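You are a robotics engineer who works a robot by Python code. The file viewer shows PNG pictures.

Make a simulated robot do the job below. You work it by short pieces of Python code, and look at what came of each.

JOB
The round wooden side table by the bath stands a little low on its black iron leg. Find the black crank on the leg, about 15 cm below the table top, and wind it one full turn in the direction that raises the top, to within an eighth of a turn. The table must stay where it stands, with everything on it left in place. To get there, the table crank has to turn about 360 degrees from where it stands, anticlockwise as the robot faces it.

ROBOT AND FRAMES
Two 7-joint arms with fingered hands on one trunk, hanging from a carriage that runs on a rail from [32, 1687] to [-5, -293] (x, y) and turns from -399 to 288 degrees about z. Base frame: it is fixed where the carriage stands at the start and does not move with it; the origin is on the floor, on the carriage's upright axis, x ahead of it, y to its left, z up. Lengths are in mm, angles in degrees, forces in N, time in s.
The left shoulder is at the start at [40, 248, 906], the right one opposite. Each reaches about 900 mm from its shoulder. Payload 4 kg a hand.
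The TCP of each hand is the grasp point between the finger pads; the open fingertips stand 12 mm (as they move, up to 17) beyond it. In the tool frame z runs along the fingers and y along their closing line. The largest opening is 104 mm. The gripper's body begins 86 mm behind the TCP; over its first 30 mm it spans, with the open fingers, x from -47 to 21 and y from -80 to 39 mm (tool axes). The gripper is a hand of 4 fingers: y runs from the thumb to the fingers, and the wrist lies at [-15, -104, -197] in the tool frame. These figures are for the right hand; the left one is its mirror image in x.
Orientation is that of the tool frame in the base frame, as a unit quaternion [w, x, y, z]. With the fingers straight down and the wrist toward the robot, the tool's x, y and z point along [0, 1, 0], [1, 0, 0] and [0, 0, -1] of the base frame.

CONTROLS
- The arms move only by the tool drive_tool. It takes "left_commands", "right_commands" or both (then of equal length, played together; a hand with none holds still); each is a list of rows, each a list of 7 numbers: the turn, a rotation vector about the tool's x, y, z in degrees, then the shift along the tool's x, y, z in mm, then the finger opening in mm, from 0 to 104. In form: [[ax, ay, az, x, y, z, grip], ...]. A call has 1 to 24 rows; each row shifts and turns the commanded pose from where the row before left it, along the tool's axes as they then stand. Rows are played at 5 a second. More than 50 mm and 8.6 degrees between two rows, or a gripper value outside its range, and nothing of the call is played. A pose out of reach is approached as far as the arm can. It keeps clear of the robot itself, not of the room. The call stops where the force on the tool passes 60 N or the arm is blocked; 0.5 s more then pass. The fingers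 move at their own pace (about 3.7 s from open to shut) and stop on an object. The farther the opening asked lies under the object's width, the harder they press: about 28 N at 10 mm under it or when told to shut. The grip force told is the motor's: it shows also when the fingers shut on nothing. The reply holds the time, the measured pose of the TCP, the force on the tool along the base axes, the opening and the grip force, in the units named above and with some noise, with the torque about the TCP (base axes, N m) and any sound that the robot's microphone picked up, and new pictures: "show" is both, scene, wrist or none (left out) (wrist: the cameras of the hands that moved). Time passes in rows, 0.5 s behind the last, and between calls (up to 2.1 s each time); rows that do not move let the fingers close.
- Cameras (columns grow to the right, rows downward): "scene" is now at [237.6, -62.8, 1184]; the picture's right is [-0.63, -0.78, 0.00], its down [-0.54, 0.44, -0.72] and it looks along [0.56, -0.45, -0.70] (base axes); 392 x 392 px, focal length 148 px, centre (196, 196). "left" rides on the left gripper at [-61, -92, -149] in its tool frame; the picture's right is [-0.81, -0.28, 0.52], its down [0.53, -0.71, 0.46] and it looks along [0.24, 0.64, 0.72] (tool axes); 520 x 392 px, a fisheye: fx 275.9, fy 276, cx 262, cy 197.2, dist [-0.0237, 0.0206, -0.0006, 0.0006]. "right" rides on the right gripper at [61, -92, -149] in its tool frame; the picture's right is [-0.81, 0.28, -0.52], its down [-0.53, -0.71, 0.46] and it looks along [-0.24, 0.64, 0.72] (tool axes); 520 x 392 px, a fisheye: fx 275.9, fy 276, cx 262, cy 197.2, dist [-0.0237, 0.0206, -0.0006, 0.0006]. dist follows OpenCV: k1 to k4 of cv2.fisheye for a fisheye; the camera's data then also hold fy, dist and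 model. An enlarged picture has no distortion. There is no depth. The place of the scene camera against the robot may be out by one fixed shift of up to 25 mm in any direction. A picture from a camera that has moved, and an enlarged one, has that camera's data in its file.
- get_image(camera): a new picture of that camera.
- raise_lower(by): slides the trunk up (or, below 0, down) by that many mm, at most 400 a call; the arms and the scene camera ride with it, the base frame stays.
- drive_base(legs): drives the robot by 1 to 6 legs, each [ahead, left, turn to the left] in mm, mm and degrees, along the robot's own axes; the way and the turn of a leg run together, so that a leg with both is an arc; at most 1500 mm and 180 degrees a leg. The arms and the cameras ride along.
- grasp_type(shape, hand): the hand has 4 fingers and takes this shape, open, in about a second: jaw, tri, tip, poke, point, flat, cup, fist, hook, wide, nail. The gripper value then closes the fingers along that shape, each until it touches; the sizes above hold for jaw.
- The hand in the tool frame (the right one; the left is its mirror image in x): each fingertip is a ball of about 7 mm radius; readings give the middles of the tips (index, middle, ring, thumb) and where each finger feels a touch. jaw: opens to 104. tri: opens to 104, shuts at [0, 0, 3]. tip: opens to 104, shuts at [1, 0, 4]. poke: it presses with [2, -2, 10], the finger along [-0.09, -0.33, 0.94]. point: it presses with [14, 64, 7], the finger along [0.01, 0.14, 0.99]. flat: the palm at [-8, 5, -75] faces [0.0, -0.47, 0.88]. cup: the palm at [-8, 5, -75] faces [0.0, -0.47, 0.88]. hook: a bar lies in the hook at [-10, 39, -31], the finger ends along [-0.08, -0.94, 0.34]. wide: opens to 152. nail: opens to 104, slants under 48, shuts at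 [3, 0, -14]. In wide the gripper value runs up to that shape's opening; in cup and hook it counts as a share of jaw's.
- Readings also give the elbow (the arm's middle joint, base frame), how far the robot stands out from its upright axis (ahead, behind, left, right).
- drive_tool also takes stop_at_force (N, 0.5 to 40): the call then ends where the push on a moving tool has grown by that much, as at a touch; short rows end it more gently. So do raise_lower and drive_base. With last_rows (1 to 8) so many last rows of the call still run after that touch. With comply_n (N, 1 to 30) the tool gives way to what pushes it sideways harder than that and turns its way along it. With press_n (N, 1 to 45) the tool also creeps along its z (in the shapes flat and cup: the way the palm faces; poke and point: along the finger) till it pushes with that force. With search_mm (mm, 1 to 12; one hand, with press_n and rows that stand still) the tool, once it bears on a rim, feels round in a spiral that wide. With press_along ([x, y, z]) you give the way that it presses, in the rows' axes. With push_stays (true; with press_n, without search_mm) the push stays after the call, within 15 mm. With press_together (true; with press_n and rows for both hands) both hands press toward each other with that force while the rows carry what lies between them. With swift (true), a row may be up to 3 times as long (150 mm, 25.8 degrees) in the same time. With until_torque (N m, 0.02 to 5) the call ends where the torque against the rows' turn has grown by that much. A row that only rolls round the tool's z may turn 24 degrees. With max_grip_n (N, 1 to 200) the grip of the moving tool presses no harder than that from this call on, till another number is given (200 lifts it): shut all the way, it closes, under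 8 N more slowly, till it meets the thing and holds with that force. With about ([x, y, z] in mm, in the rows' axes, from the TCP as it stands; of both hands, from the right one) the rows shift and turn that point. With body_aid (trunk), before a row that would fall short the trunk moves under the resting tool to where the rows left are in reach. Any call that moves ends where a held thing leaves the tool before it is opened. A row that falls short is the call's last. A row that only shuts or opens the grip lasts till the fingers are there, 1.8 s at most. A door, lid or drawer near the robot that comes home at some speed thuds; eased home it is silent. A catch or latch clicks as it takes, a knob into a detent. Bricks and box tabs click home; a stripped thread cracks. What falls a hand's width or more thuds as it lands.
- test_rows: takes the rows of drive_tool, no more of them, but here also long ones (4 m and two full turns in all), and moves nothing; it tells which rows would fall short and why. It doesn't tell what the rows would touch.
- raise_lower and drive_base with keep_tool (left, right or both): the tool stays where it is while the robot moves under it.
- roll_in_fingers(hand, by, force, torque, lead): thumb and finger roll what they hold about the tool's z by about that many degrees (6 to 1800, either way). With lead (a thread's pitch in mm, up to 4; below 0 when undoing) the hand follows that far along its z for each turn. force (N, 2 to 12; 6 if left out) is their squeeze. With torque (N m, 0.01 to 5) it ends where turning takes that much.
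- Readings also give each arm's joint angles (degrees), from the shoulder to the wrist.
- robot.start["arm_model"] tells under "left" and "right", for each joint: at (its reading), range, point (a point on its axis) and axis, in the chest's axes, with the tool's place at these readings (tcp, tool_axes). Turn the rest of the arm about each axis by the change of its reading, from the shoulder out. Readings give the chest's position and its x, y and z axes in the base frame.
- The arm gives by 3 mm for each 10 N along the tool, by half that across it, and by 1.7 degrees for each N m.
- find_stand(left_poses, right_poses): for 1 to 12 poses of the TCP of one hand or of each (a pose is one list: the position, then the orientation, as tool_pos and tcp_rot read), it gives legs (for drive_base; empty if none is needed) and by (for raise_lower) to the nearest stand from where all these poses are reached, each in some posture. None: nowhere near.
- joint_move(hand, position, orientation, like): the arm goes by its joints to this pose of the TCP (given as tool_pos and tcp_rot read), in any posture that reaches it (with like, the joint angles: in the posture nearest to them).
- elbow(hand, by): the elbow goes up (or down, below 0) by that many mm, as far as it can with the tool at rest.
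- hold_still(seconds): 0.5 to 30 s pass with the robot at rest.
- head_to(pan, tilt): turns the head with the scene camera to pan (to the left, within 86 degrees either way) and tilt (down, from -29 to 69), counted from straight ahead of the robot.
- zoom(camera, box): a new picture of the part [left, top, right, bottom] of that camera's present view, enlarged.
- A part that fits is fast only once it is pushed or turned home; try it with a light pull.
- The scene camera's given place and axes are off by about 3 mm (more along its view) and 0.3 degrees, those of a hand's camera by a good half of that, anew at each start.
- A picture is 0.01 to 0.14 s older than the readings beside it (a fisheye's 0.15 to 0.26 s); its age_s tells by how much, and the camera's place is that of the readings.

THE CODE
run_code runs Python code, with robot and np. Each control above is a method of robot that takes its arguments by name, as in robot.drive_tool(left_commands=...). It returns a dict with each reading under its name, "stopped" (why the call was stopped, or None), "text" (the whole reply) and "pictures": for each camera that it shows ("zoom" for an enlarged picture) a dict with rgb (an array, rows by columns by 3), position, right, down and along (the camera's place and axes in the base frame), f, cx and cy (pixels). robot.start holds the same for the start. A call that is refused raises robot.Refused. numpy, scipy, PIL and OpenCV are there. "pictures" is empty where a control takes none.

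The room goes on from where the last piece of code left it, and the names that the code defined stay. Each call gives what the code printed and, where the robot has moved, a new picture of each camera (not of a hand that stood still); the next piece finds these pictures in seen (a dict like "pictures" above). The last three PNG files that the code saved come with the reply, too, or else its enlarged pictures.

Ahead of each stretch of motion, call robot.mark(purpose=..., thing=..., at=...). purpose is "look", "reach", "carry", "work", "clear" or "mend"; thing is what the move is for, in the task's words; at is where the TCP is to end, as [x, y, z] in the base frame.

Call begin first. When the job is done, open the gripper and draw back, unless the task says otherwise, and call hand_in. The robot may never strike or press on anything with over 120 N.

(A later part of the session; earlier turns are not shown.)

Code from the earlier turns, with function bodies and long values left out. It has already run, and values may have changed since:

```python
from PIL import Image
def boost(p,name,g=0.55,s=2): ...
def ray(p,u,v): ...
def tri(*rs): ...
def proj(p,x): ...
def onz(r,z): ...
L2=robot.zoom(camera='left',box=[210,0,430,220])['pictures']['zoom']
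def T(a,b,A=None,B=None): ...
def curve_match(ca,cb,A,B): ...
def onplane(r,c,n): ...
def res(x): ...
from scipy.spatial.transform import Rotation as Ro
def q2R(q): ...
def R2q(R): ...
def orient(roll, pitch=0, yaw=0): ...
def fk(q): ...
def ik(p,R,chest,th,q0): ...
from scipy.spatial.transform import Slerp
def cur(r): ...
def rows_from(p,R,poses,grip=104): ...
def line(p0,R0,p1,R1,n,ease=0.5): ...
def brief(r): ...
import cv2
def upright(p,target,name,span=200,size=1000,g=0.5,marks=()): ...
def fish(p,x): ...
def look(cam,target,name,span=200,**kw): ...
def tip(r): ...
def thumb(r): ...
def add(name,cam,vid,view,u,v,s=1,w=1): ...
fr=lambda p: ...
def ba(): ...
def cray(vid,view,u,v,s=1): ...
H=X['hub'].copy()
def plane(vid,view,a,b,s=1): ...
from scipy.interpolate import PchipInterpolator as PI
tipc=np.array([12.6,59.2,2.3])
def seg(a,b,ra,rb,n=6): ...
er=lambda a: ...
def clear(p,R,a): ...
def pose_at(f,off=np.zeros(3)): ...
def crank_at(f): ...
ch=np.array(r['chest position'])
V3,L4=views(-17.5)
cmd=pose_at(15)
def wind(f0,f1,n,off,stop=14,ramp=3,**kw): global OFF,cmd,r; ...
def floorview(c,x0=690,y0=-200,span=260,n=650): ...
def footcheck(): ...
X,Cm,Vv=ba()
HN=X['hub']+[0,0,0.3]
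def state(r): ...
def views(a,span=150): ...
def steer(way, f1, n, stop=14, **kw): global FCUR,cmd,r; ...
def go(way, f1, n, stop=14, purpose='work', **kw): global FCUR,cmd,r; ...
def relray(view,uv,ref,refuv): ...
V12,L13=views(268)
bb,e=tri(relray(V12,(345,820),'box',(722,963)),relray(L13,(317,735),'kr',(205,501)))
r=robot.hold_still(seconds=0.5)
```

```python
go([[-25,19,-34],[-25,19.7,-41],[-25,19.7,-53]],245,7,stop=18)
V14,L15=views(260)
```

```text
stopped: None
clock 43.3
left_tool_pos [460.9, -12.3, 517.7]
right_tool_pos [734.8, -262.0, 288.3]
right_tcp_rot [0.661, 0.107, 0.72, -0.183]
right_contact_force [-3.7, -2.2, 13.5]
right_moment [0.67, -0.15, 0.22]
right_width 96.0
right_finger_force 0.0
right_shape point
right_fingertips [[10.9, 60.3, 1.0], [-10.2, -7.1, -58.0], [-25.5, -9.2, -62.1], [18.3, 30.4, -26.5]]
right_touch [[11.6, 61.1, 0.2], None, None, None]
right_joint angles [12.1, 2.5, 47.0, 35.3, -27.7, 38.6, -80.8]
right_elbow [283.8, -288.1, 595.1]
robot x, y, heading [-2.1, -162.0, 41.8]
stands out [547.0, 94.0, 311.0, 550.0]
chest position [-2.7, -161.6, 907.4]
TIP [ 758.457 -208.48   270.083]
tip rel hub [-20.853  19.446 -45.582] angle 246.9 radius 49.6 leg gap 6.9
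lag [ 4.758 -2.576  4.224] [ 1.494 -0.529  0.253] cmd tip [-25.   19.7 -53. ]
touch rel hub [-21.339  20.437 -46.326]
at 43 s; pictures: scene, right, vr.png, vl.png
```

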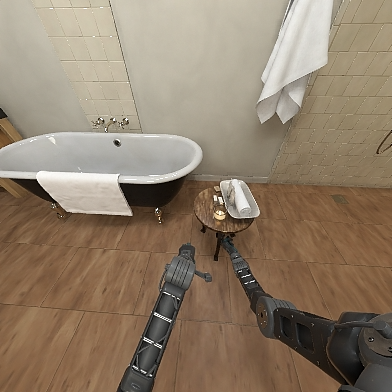

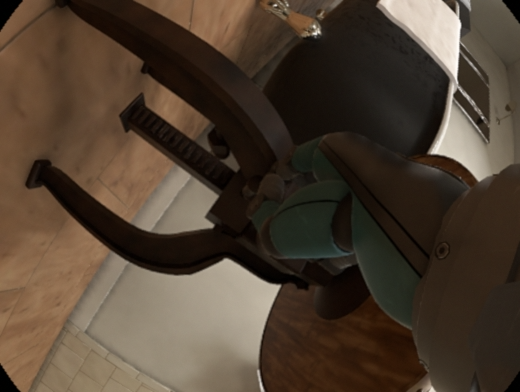

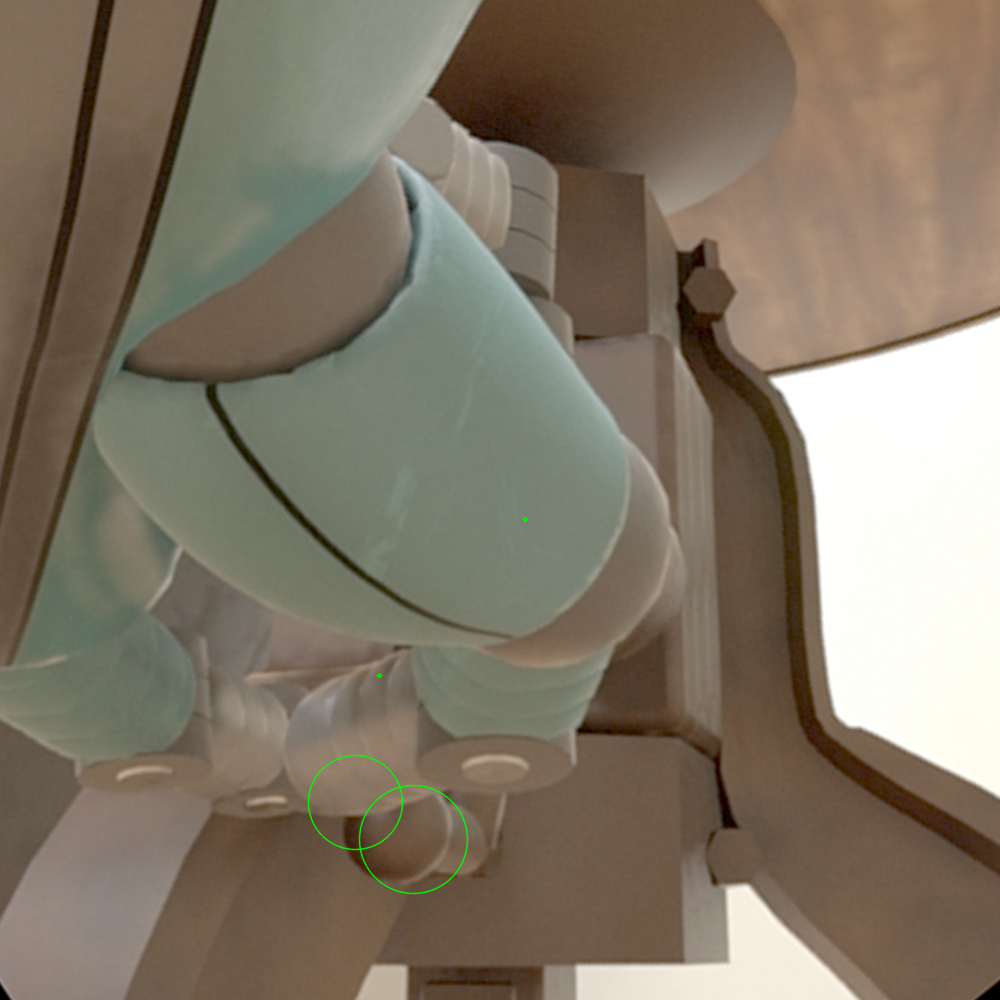

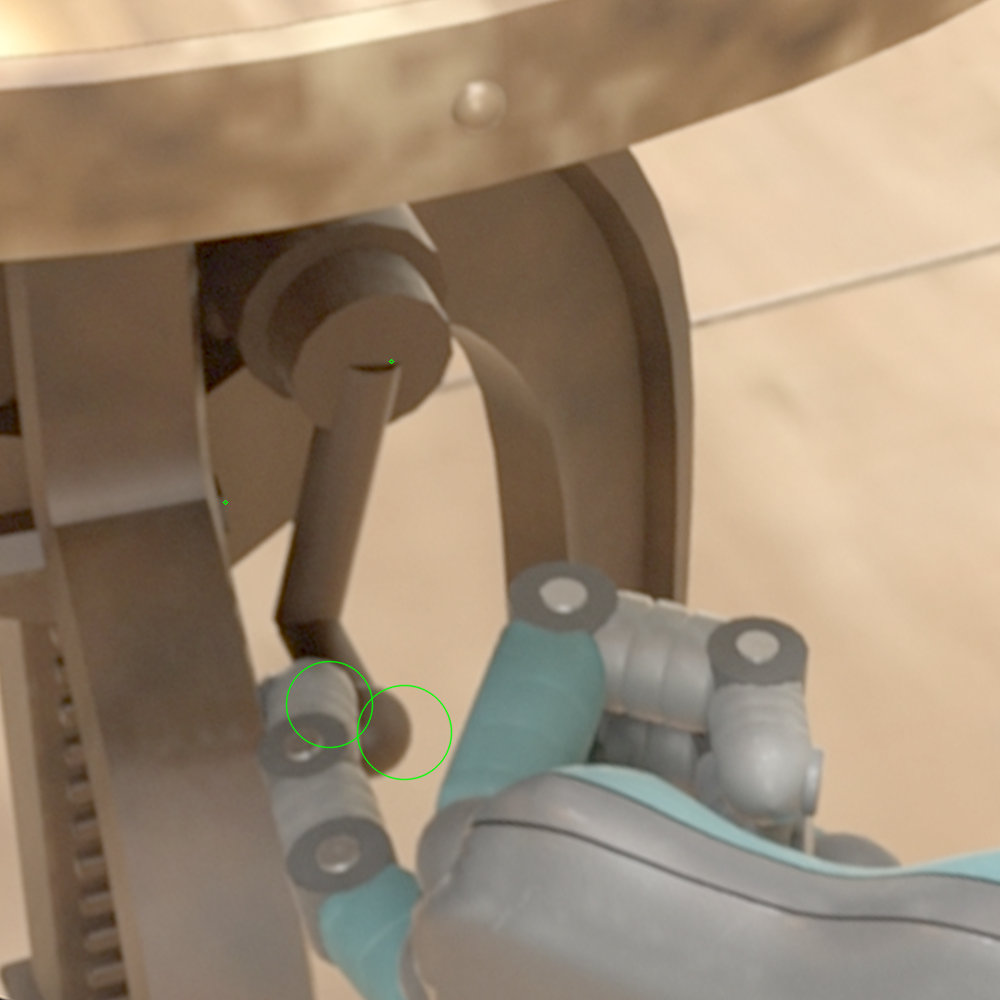

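```python
go([[-24,12,-49.5],[-22,3,-49.5],[-14,-5,-49],[-4,-11,-47],[3,-16,-43.5]],280,10,stop=20)
V15,L16=views(293)
```

```text
stopped: None
clock 45.8
left_tool_pos [456.6, -6.5, 518.4]
right_tool_pos [743.5, -281.8, 289.0]
right_tcp_rot [0.639, 0.148, 0.724, -0.214]
right_contact_force [-9.7, 7.3, 3.0]
right_moment [0.26, 0.05, 0.81]
right_width 96.0
right_finger_force 0.1
right_shape point
right_fingertips [[9.0, 61.2, 1.8], [-10.2, -7.1, -58.0], [-25.5, -9.2, -62.1], [18.3, 30.4, -26.5]]
right_touch [[6.8, 65.5, 4.4], None, None, None]
right_joint angles [14.6, 3.0, 51.5, 34.3, -25.2, 35.7, -83.7]
right_elbow [292.5, -284.3, 598.6]
robot x, y, heading [-2.2, -161.9, 41.8]
stands out [543.0, 94.0, 315.0, 578.0]
chest position [-5.6, -158.9, 907.7]
TIP [ 773.641 -230.315  272.552]
tip rel hub [ -5.67   -2.389 -43.113] angle 273.2 radius 43.2 leg gap 25.5
lag [-7.925 10.223 -3.202] [0.617 0.57  1.875] cmd tip [  3.  -16.  -43.5]
touch rel hub [ -1.025   0.162 -41.697]
at 46 s; pictures: scene, right, left, vr.png, vl.png
```

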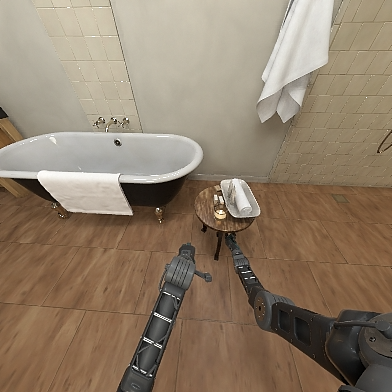

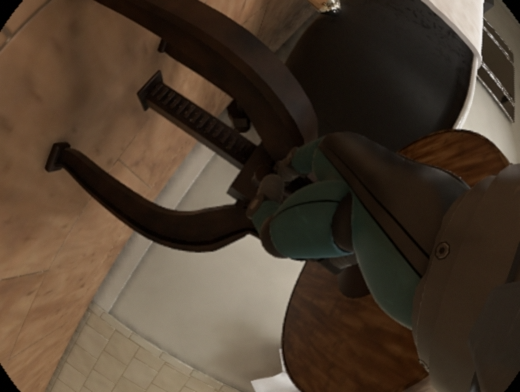

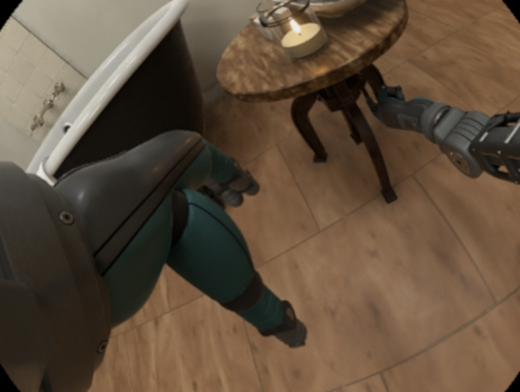

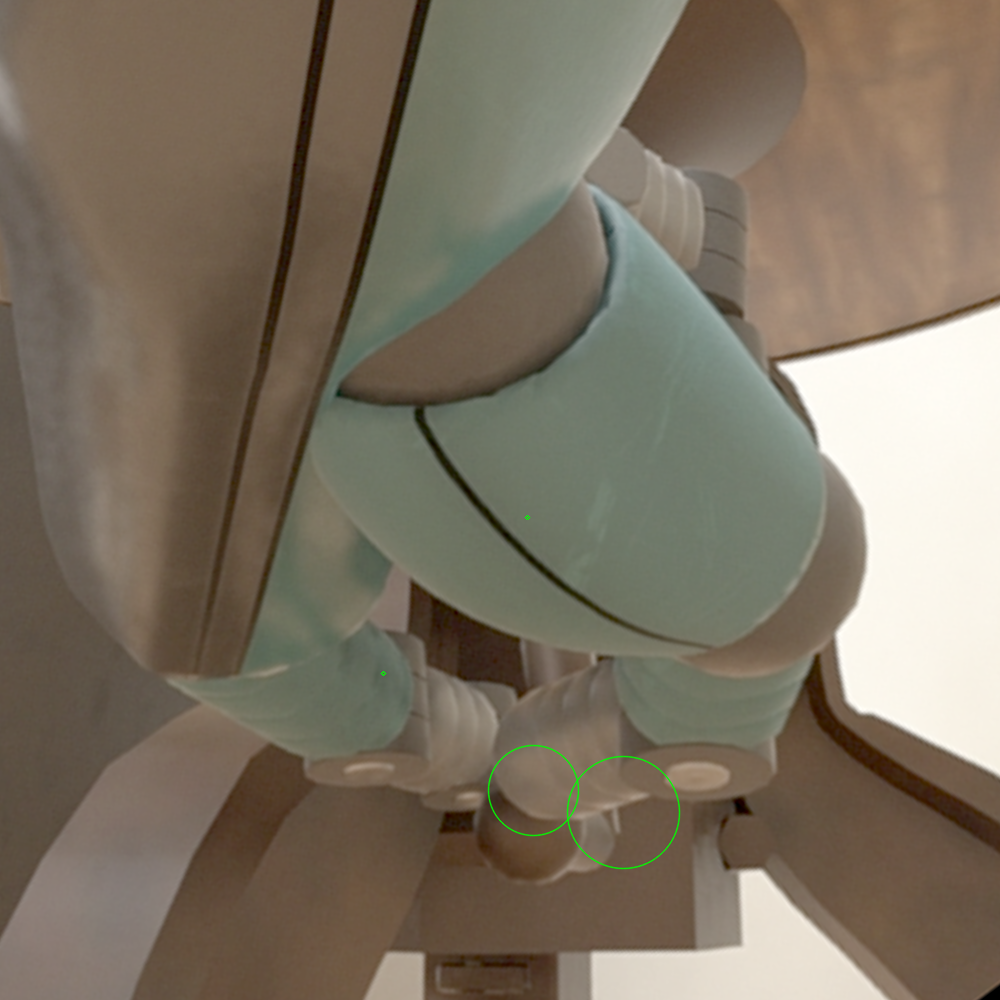

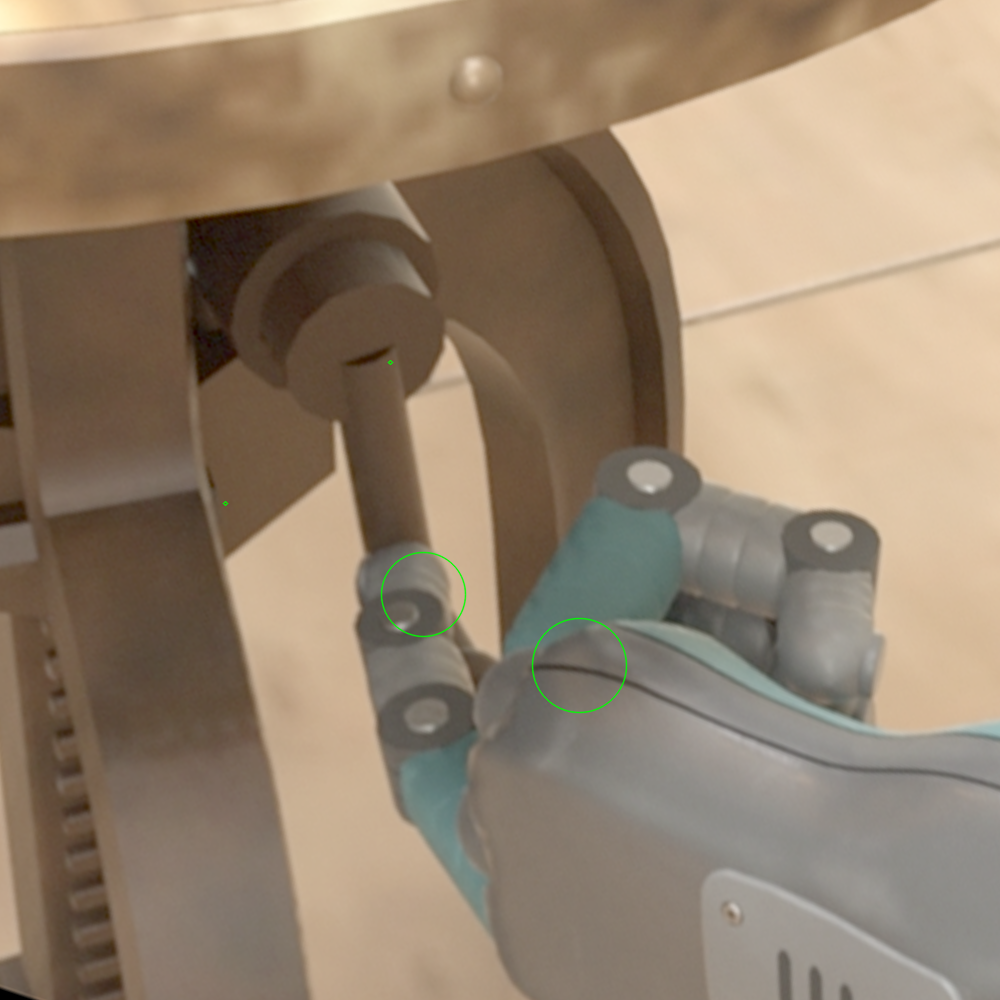

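```python
bb,e=tri(relray(V15,(530,830),'box',(696,948)),(HN+[-25,0,0],np.array([0,0,1.])));
bb=onplane(relray(V15,(530,830),'box',(696,948)),HN+[-25,0,0],np.array([1,0,0.]))-HN;print(bb,np.degrees(np.arctan2(bb[2],-bb[1]))%360)
plan=[([-11,1,-42],(7,7,-26),275),([-9,9,-40.5],(7,7,-29),275),([-1,10,-40],(7,8,-31),275),([6,7.5,-40],(7,8,-33),275)]
for f,ro,ya in((268,6,-36),(280,5,-39),(292,4,-42),(304,3,-44),(316,2,-44),(328,1,-44)):
    plan.append((list(41*er(f)+[6,0,0]),(ro,8,ya),f+12))
q=np.array(r['right_joint angles'])
for t,o_,a in plan:
    R=orient(*o_);p=H+t-R@tipc;o=clear(p,R,a);q,e=ik(p,R,ch,41.7,q)
    print(np.round(t),a,'leg tip %.1f rest %.1f | ball idx %.1f thumb %.1f curl %.1f | top %.1f'%(o['tip'][0],min(v[0] for k,v in o.items() if k!='tip'),o['index'][1],o['thumb'][1],o['curl'][1],min(v[2] for v in o.values())),np.round(q),round(e,1))
print(robot.test_rows(right_commands=rows_from(*cmd,[(HN+t-orient(*o_)@tipc,orient(*o_)) for t,o_,a in plan]))['text'])
```

```text
[-25.     -6.9   -51.983] 277.5609600312295
[-11   1 -42] 275 leg tip 21.6 rest 16.5 | ball idx 0.5 thumb 13.0 curl 35.8 | top 75.6 [ 16.  -2.  55.  38. -24.  33. -89.] 0.0
[ -9.   9. -40.] 275 leg tip 14.0 rest 7.1 | ball idx 7.5 thumb 13.1 curl 35.8 | top 73.5 [ 19.  -3.  59.  37. -22.  34. -94.] 0.0
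[ -1  10 -40] 275 leg tip 14.0 rest 3.1 | ball idx 11.0 thumb 8.3 curl 32.9 | top 69.4 [ 21.  -3.  62.  36. -21.  34. -97.] 0.0
[  6.   8. -40.] 275 leg tip 17.2 rest 1.7 | ball idx 12.2 thumb 3.5 curl 30.4 | top 66.8 [  23.   -2.   64.   32.  -20.   35. -100.] 0.0
[  6.   1. -41.] 280 leg tip 22.5 rest 4.4 | ball idx 11.1 thumb 2.4 curl 28.6 | top 68.6 [  25.   -1.   67.   28.  -18.   39. -103.] 0.0
[  6.  -7. -40.] 292 leg tip 29.4 rest 8.9 | ball idx 12.2 thumb 2.7 curl 26.7 | top 69.0 [  26.    0.   70.   25.  -16.   41. -105.] 0.0
[  6. -15. -38.] 304 leg tip 36.1 rest 13.4 | ball idx 13.3 thumb 3.2 curl 24.9 | top 67.6 [  27.    1.   72.   23.  -15.   44. -107.] 0.0
[  6. -23. -34.] 316 leg tip 42.2 rest 18.9 | ball idx 13.8 thumb 4.0 curl 22.7 | top 64.9 [  28.    0.   73.   24.  -14.   44. -108.] 0.0
[  6. -29. -28.] 328 leg tip 47.7 rest 26.0 | ball idx 13.5 thumb 4.0 curl 19.9 | top 61.6 [  26.   -2.   72.   29.  -14.   42. -105.] 0.0
[  6. -35. -22.] 340 leg tip 52.5 rest 33.3 | ball idx 13.0 thumb 4.3 curl 16.9 | top 56.2 [  25.   -3.   72.   34.  -14.   40. -103.] 0.0
every row is in reach
right fingertips at the last pose, as now bent (base frame): [[787.0, -261.0, 297.0], [700.0, -258.0, 327.0], [697.0, -258.0, 343.0], [745.0, -257.0, 294.0]]
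at 46 s; pictures: scene
```

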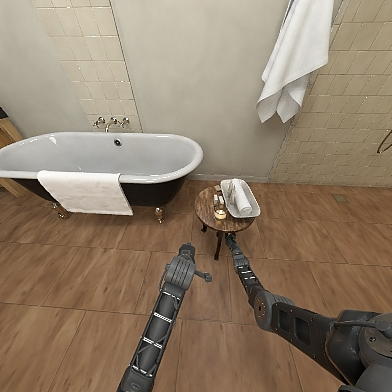

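```python
def path(way,oris,n,stop=None,purpose='work'):
    global r,cmd
    c0=cmd[0]+cmd[1]@tipc-HN;W=np.vstack([c0,way]);s=np.r_[0,np.cumsum(np.linalg.norm(np.diff(W,axis=0),axis=1))];s/=s[-1];sp=PI(s,W)
    sl=Slerp(s,Ro.from_matrix([cmd[1]]+[orient(*o) for o in oris]));poses=[]
    for u in np.linspace(0,1,n+1)[1:]:
        R=sl(u).as_matrix();poses.append((HN+sp(u)-R@tipc,R))
    robot.mark(purpose=purpose,thing='table crank',at=[float(v) for v in poses[-1][0]])
    r=robot.drive_tool(right_commands=rows_from(*cmd,poses),**({'stop_at_force':stop} if stop else {}));brief(r);state(r)
    cmd=poses[-1];p,R=cur(r);print('lag',p-cmd[0],'cmd tip',cmd[0]+cmd[1]@tipc-HN)
    for t in r.get('right_touch') or []:
        if t: print('touch rel hub',p+R@t-HN)
path([[-10,-4,-42.5],[-10,5,-41.5],[-1,6.5,-41],[7,4.5,-41]],[(7,7,-25),(7,8,-28),(7,9,-30),(7,10,-33)],8,purpose='mend')
if (tip(r)-HN)[0]>3:
    fs=[272,284,296,308,320];way=[]
    for f in fs:
        a=np.radians(f+12);way.append(42*er(f)+[7,0,0]+[0,10*np.sin(a),3.5*np.cos(a)])
    path(way,[(6,10,-36),(5,10,-39),(4,10,-41),(3,10,-42),(2,10,-42)],10,stop=20)
V16,L17=views(332)
```

```text
stopped: None
clock 48.1
left_tool_pos [460.2, -10.9, 518.4]
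right_tool_pos [749.5, -267.9, 296.5]
right_tcp_rot [0.594, 0.211, 0.728, -0.271]
right_contact_force [-2.3, -1.8, 0.5]
right_moment [0.07, -0.02, 0.08]
right_width 96.0
right_finger_force 0.0
right_shape point
right_fingertips [[12.6, 60.8, 1.1], [-10.2, -7.1, -58.0], [-25.5, -9.2, -62.1], [18.3, 30.4, -26.5]]
right_touch [[14.0, 60.8, -36.6], None, None, None]
right_joint angles [19.6, -2.8, 56.9, 37.9, -11.7, 29.4, -100.7]
right_elbow [292.2, -240.1, 606.6]
robot x, y, heading [-2.2, -162.0, 41.8]
stands out [558.0, 94.0, 311.0, 580.0]
chest position [-3.1, -161.6, 907.8]
TIP [ 785.954 -222.328  275.266]
tip rel hub [  6.643   5.599 -40.399] angle 262.1 radius 40.8 leg gap 18.9
lag [-0.163 -1.131  0.691] cmd tip [  7.    4.5 -41. ]
touch rel hub [-21.917  29.885 -36.185]
stopped: None
clock 50.6
left_tool_pos [461.3, -8.6, 519.8]
right_tool_pos [745.3, -297.4, 306.5]
right_tcp_rot [0.575, 0.297, 0.704, -0.293]
right_contact_force [5.9, 4.2, -7.1]
right_moment [-0.2, 0.21, -0.07]
right_width 96.0
right_finger_force 0.0
right_shape point
right_fingertips [[15.4, 61.0, 0.6], [-10.2, -7.1, -58.0], [-25.5, -9.2, -62.1], [18.3, 30.4, -26.5]]
right_touch [[11.4, 57.8, -3.5], None, None, None]
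right_joint angles [17.1, -2.5, 50.7, 41.2, 13.8, 31.8, -113.0]
right_elbow [284.3, -251.3, 604.4]
robot x, y, heading [-2.2, -161.9, 41.8]
stands out [536.0, 94.0, 312.0, 607.0]
chest position [-1.7, -159.8, 905.8]
TIP [ 789.226 -256.831  286.927]
tip rel hub [  9.916 -28.904 -28.738] angle 315.2 radius 40.8 leg gap 47.3
lag [ 3.607  5.002 -1.495] cmd tip [  7.    -36.869 -23.907]
touch rel hub [  5.545 -28.225 -23.892]
at 51 s; pictures: scene, right, left, vr.png, vl.png
```

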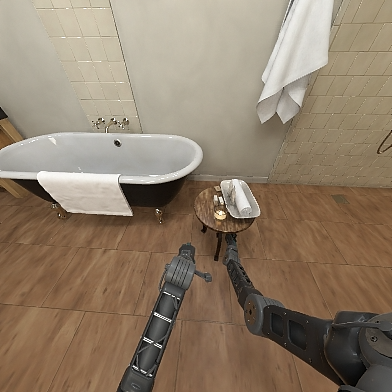

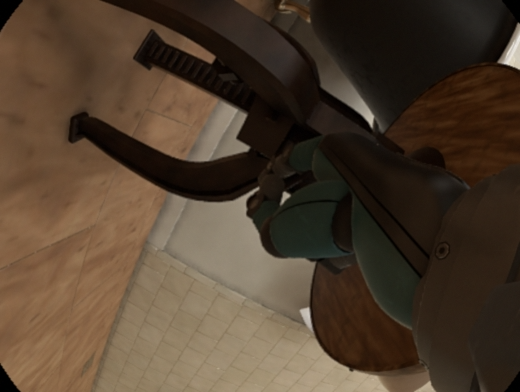

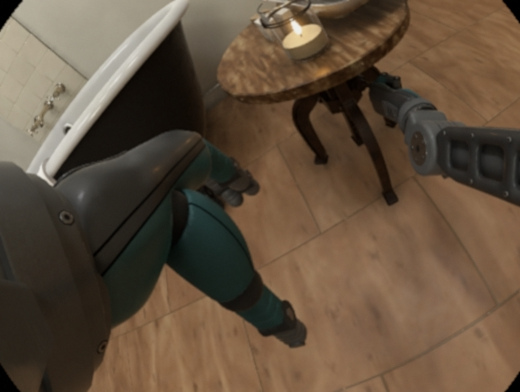

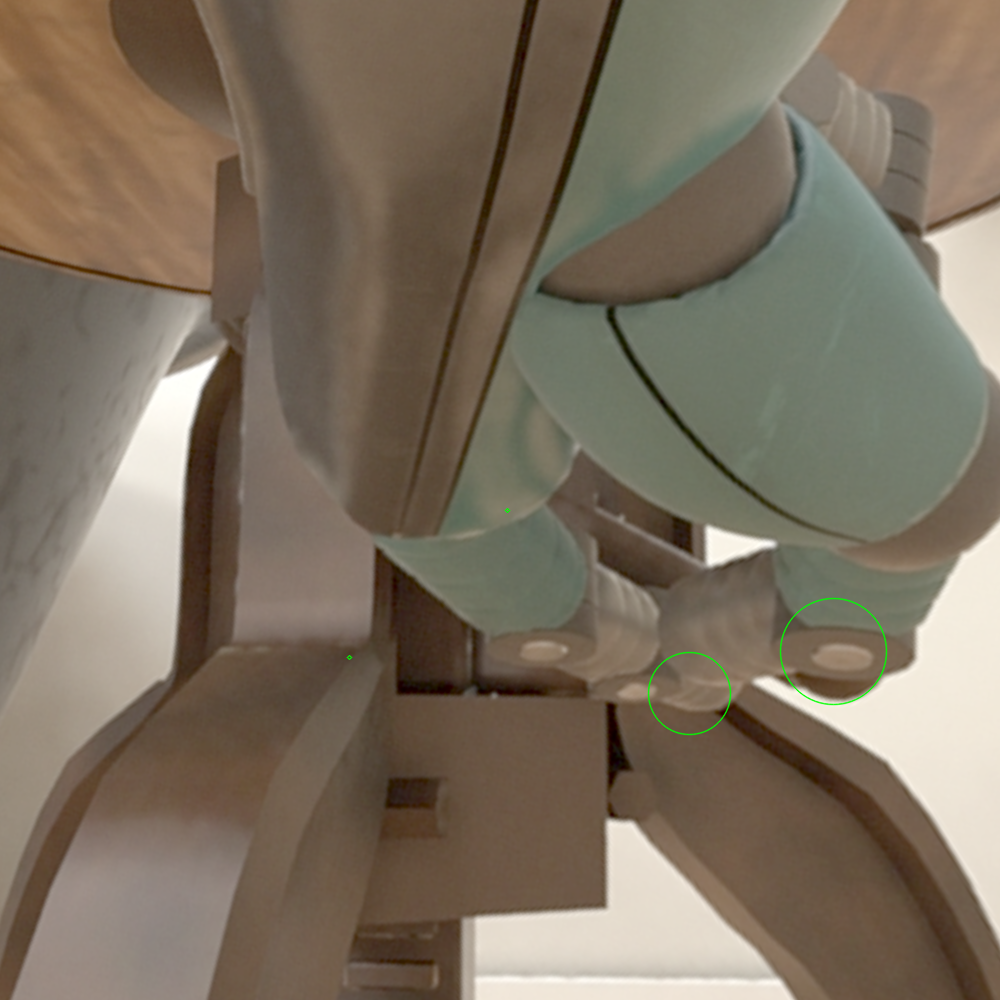

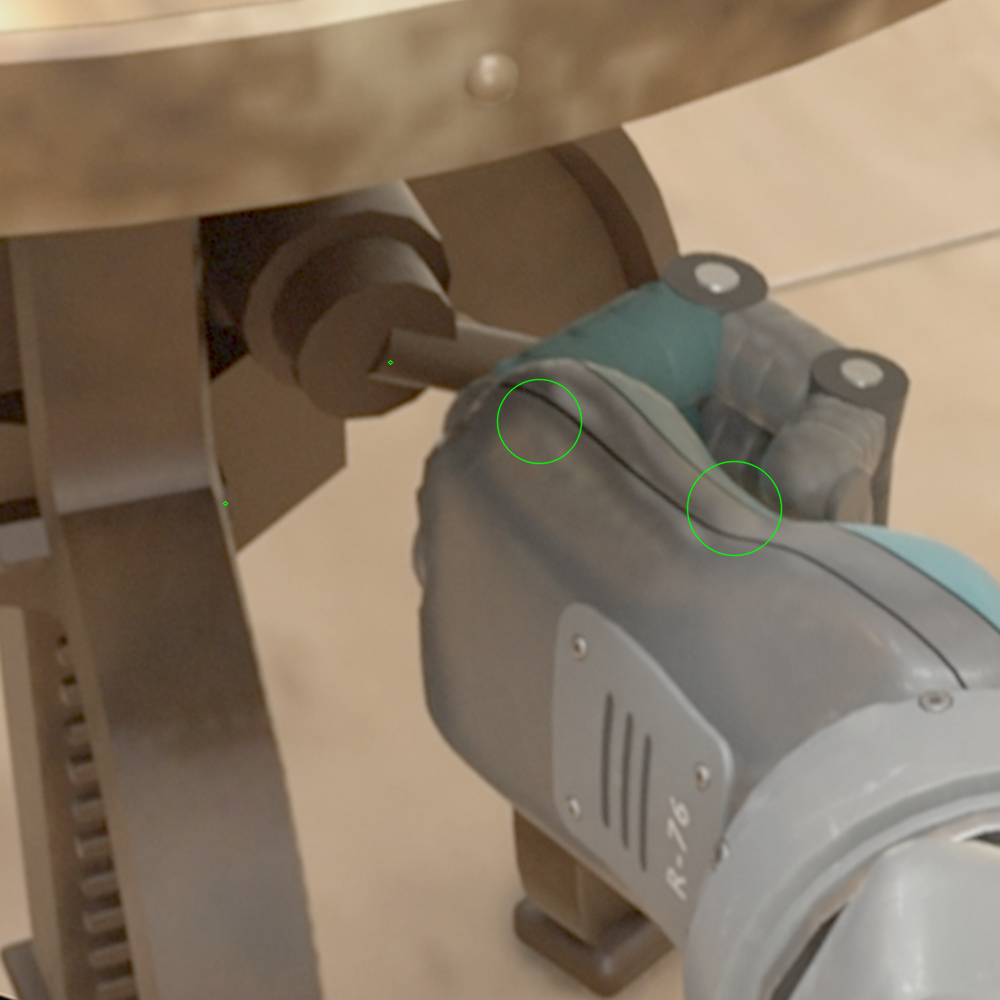

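```python
way=[]
for f in(326,331.5):
    a=np.radians(f+12);way.append(42*er(f)+[7,0,0]+[0,10*np.sin(a),3.5*np.cos(a)])
path(way,[(2,10,-42),(2,10,-42)],2,stop=20)
V17,L18=views(342.5)
```

```text
stopped: None
clock 51.7
left_tool_pos [459.4, -8.0, 518.2]
right_tool_pos [742.6, -301.6, 312.8]
right_tcp_rot [0.574, 0.298, 0.704, -0.295]
right_contact_force [3.0, 4.0, -8.1]
right_moment [-0.26, 0.26, -0.05]
right_width 96.0
right_finger_force 0.0
right_shape point
right_fingertips [[13.8, 60.0, 0.6], [-10.2, -7.1, -58.0], [-25.5, -9.2, -62.1], [18.3, 30.4, -26.5]]
right_touch [[9.1, 57.1, -4.5], None, None, None]
right_joint angles [14.8, -2.5, 47.0, 44.7, 21.0, 30.2, -116.8]
right_elbow [274.9, -258.5, 597.1]
robot x, y, heading [-2.2, -162.0, 41.8]
stands out [531.0, 94.0, 312.0, 609.0]
chest position [-2.8, -159.8, 908.1]
TIP [ 786.166 -262.018  294.741]
tip rel hub [  6.855 -34.092 -20.924] angle 328.5 radius 40.0 leg gap 51.7
lag [ 0.907  3.683 -2.417] cmd tip [  7.    -39.75  -16.685]
touch rel hub [  2.208 -32.494 -15.235]
at 52 s; pictures: scene, right, vr.png, vl.png
```

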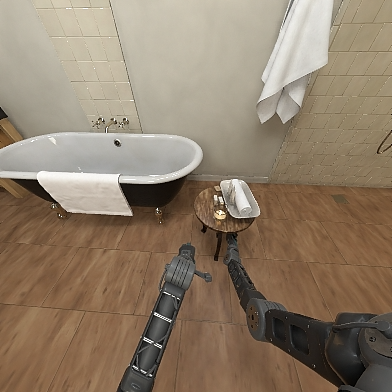

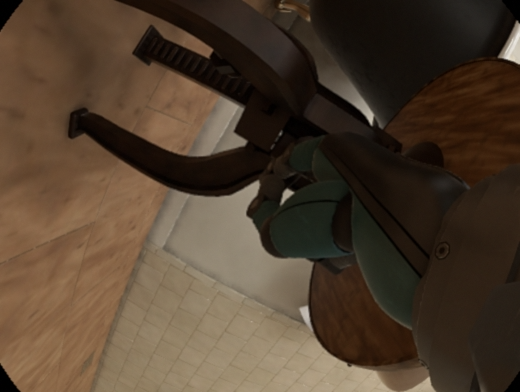

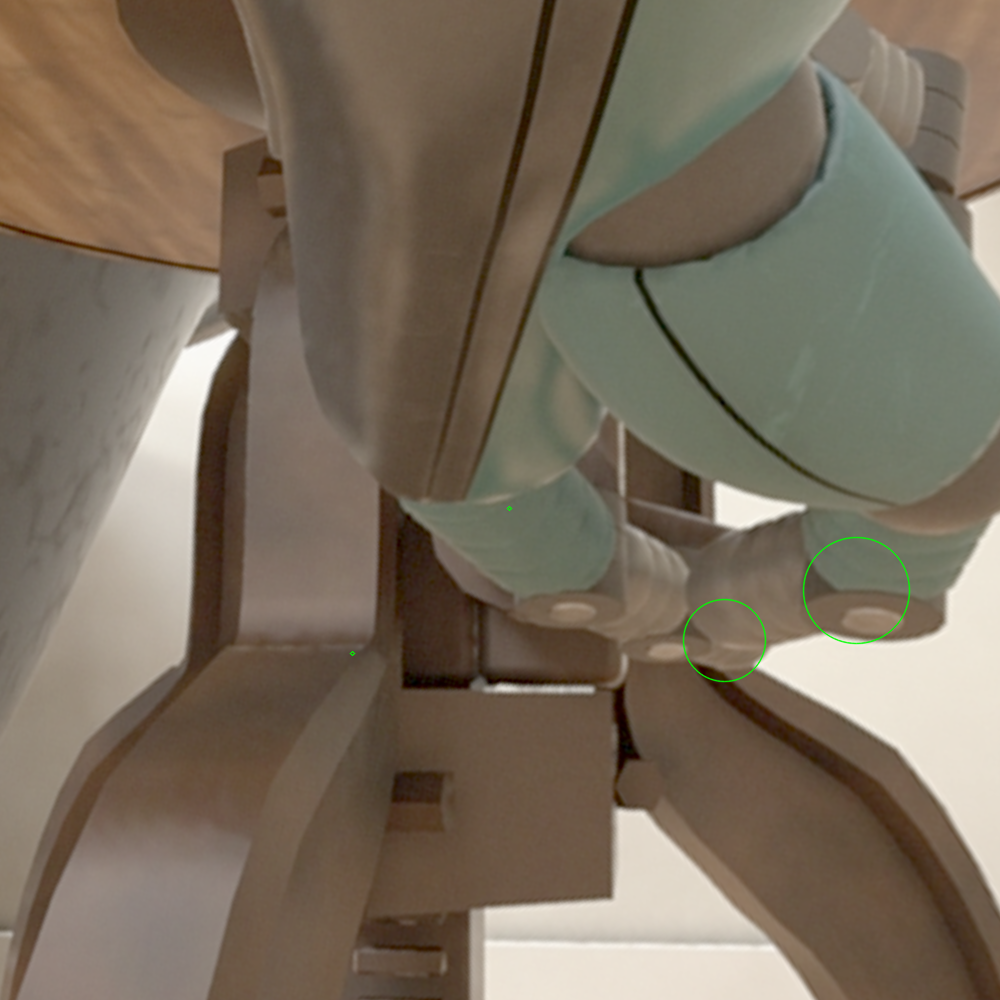

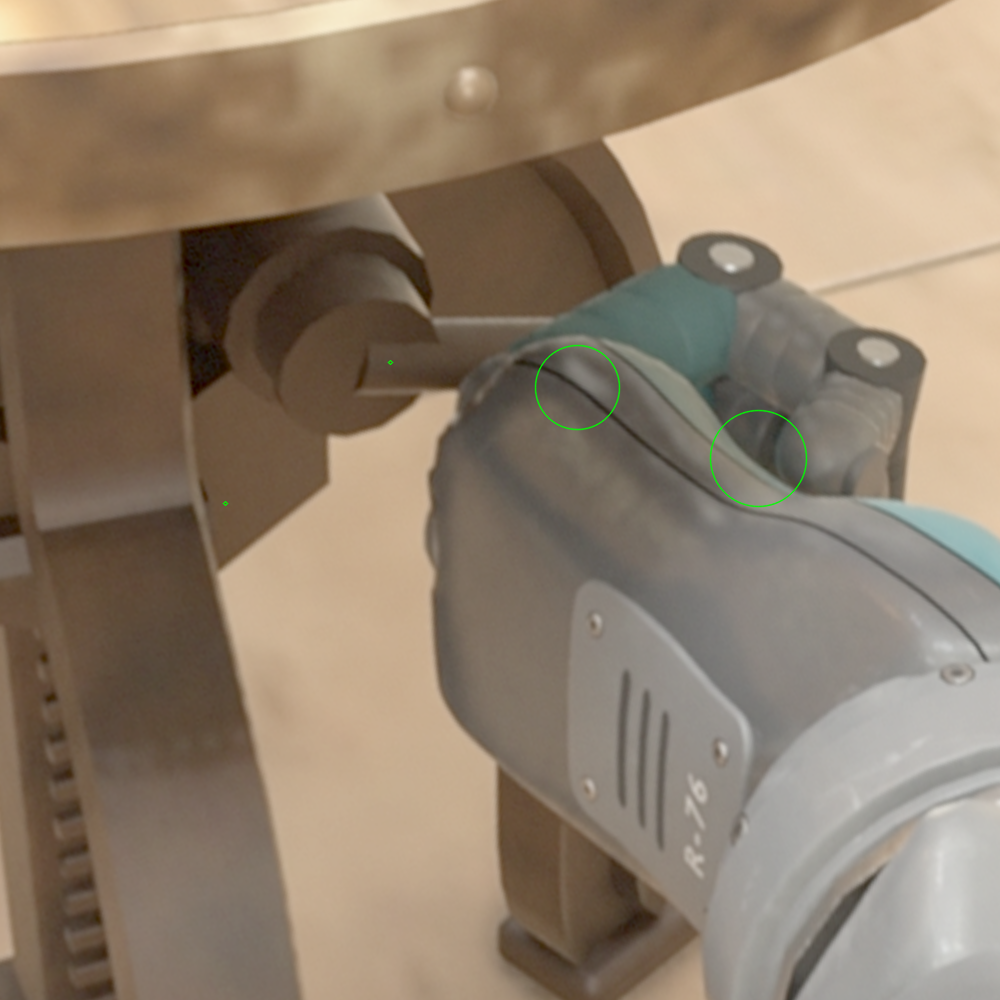

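```python
way=[[5,-31,-31],[-15,-27,-34],[-60,-29,-33],[-180,-45,-28]];oris=[(2,10,-42),(2,10,-41),(3,9,-37),(5,8,-26)]
c0=cmd[0]+cmd[1]@tipc-HN;W=np.vstack([c0,way]);s=np.array([0,2,4,6,11.]);sp=PI(s,W);sl=Slerp(s,Ro.from_matrix([cmd[1]]+[orient(*o) for o in oris]))
poses=[(HN+sp(u)-sl(u).as_matrix()@tipc,sl(u).as_matrix()) for u in range(1,12)]
cl=[float(round(min(min(v) for v in clear(p+H-HN,R,343).values()),1)) for p,R in poses];print(cl)
rows=rows_from(*cmd,poses);t=robot.test_rows(right_commands=rows)['text'];print(t)
if min(cl)>2 and t.startswith('every'):
    robot.mark(purpose='clear',thing='table crank',at=[float(v) for v in poses[-1][0]])
    r=robot.drive_tool(right_commands=rows);brief(r);cmd=poses[-1]
```

```text
[5.1, 10.4, 16.7, 17.5, 16.5, 30.0, 49.1, 70.5, 93.1, 116.7, 141.0]
every row is in reach
right fingertips at the last pose, as now bent (base frame): [[599.0, -272.0, 288.0], [518.0, -295.0, 325.0], [516.0, -294.0, 341.0], [560.0, -281.0, 290.0]]
stopped: None
clock 55.1
left_tool_pos [459.1, -10.0, 518.3]
right_tool_pos [567.5, -322.9, 307.2]
right_tcp_rot [0.624, 0.179, 0.726, -0.227]
right_contact_force [0.0, -0.3, 0.0]
right_moment [0.0, 0.0, 0.05]
right_width 0.0
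right_finger_force 0.0
right_shape point
right_fingertips [[14.1, 61.9, 0.2], [-10.2, -7.1, -58.0], [-25.5, -9.2, -62.1], [18.3, 30.4, -26.5]]
right_joint angles [-25.0, 0.0, 14.4, 75.3, 44.6, 34.8, -119.0]
right_elbow [116.0, -398.3, 599.0]
robot x, y, heading [-2.2, -161.9, 41.8]
stands out [522.0, 148.0, 311.0, 492.0]
chest position [-2.4, -161.3, 905.9]
TIP [ 599.072 -271.786  286.681]
at 55 s; pictures: scene, right
```

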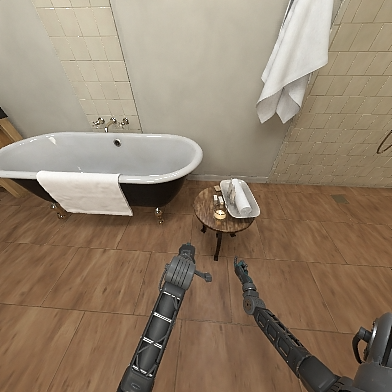

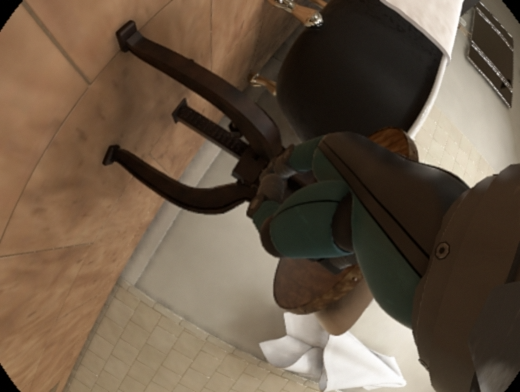

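```python
r=robot.grasp_type(shape='jaw',hand='right');print(r['right_width'],r['right_contact_force'])
LF=look('left',H+[-20,-10,-15],'vl.png',150);footcheck()
S1=robot.zoom(camera='scene',box=[180,165,270,255])['pictures']['zoom']
n=robot.zoom(camera='left',box=[210,0,430,220])['pictures']['zoom']
Image.fromarray(np.hstack([L2['rgb'],n['rgb'],cv2.resize(S1['rgb'],(520,520))])).save('top.png')
```

```text
93.2 [-0.4, -0.1, -0.1]
at 59 s; pictures: scene, right, vl.png, foot.png, top.png
```

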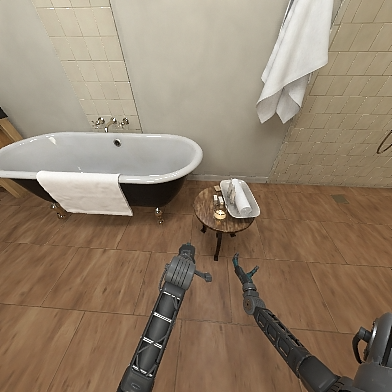

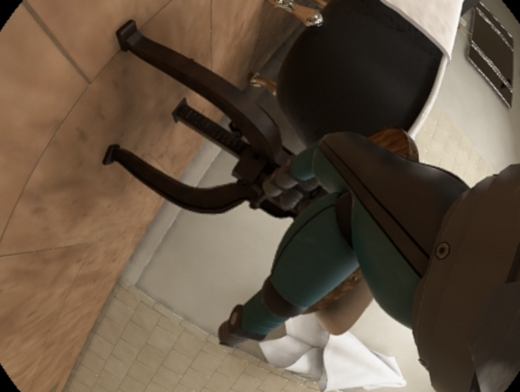

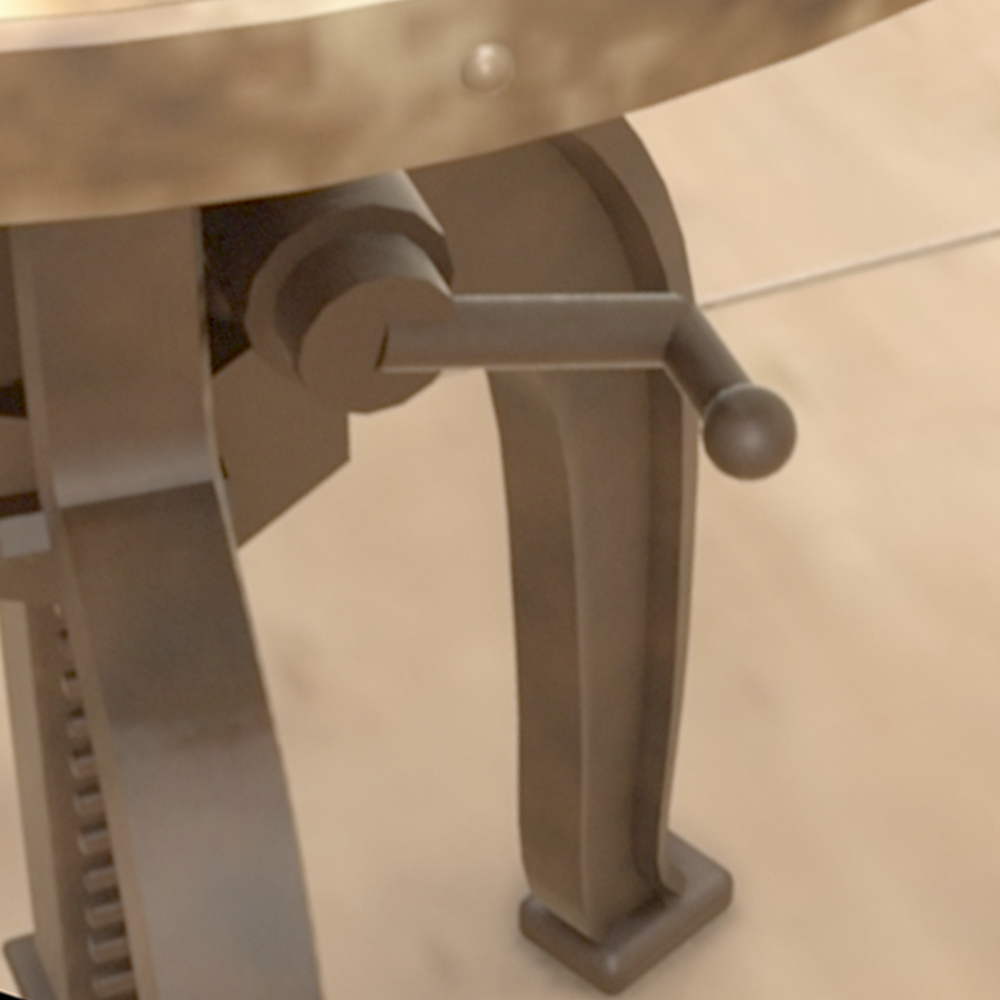

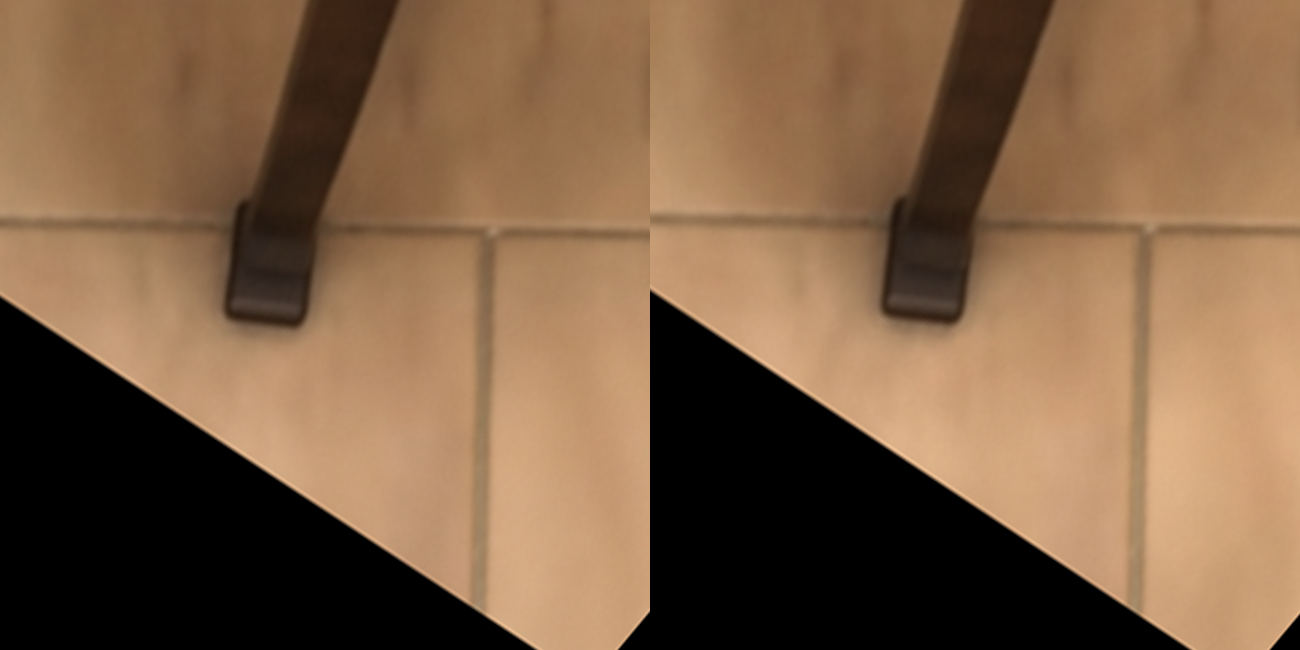

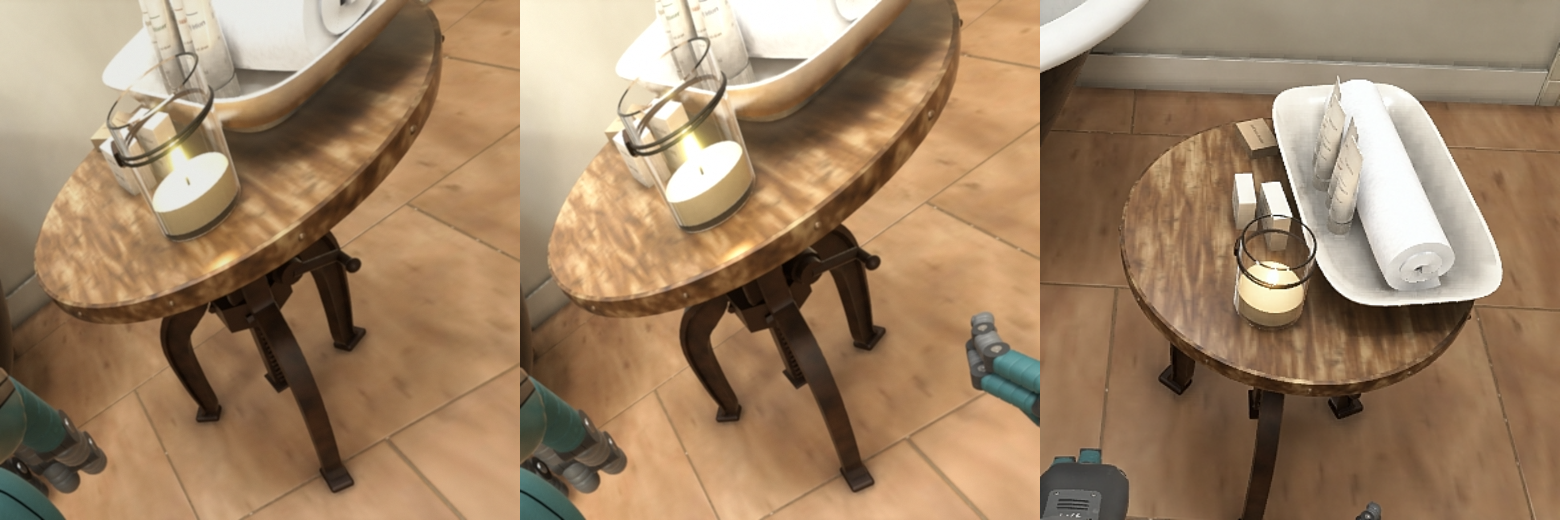

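```python
bb=onplane(relray(LF,(750,432),'kr',(212,482)),HN+[-25.5,0,0],np.array([1,0,0.]))-X['hub'];b0=X['ball']-X['hub']
print('turned',360+np.degrees(np.arctan2(bb[2],-bb[1])-np.arctan2(b0[2],-b0[1])))
n=np.array([1,0,0.]);print('rise',onplane(relray(LF,(487,67),'kr',(212,482)),X['riv1'],n)-onplane(relray(L4,(481,152),'kr',(205,497)),X['riv1'],n))
```

```text
turned 361.847048446052
rise [ 0.    -0.02   9.215]
at 59 s; pictures: none, as the robot has not moved
```

Request:
hand_in()

```text
Handed in.
```

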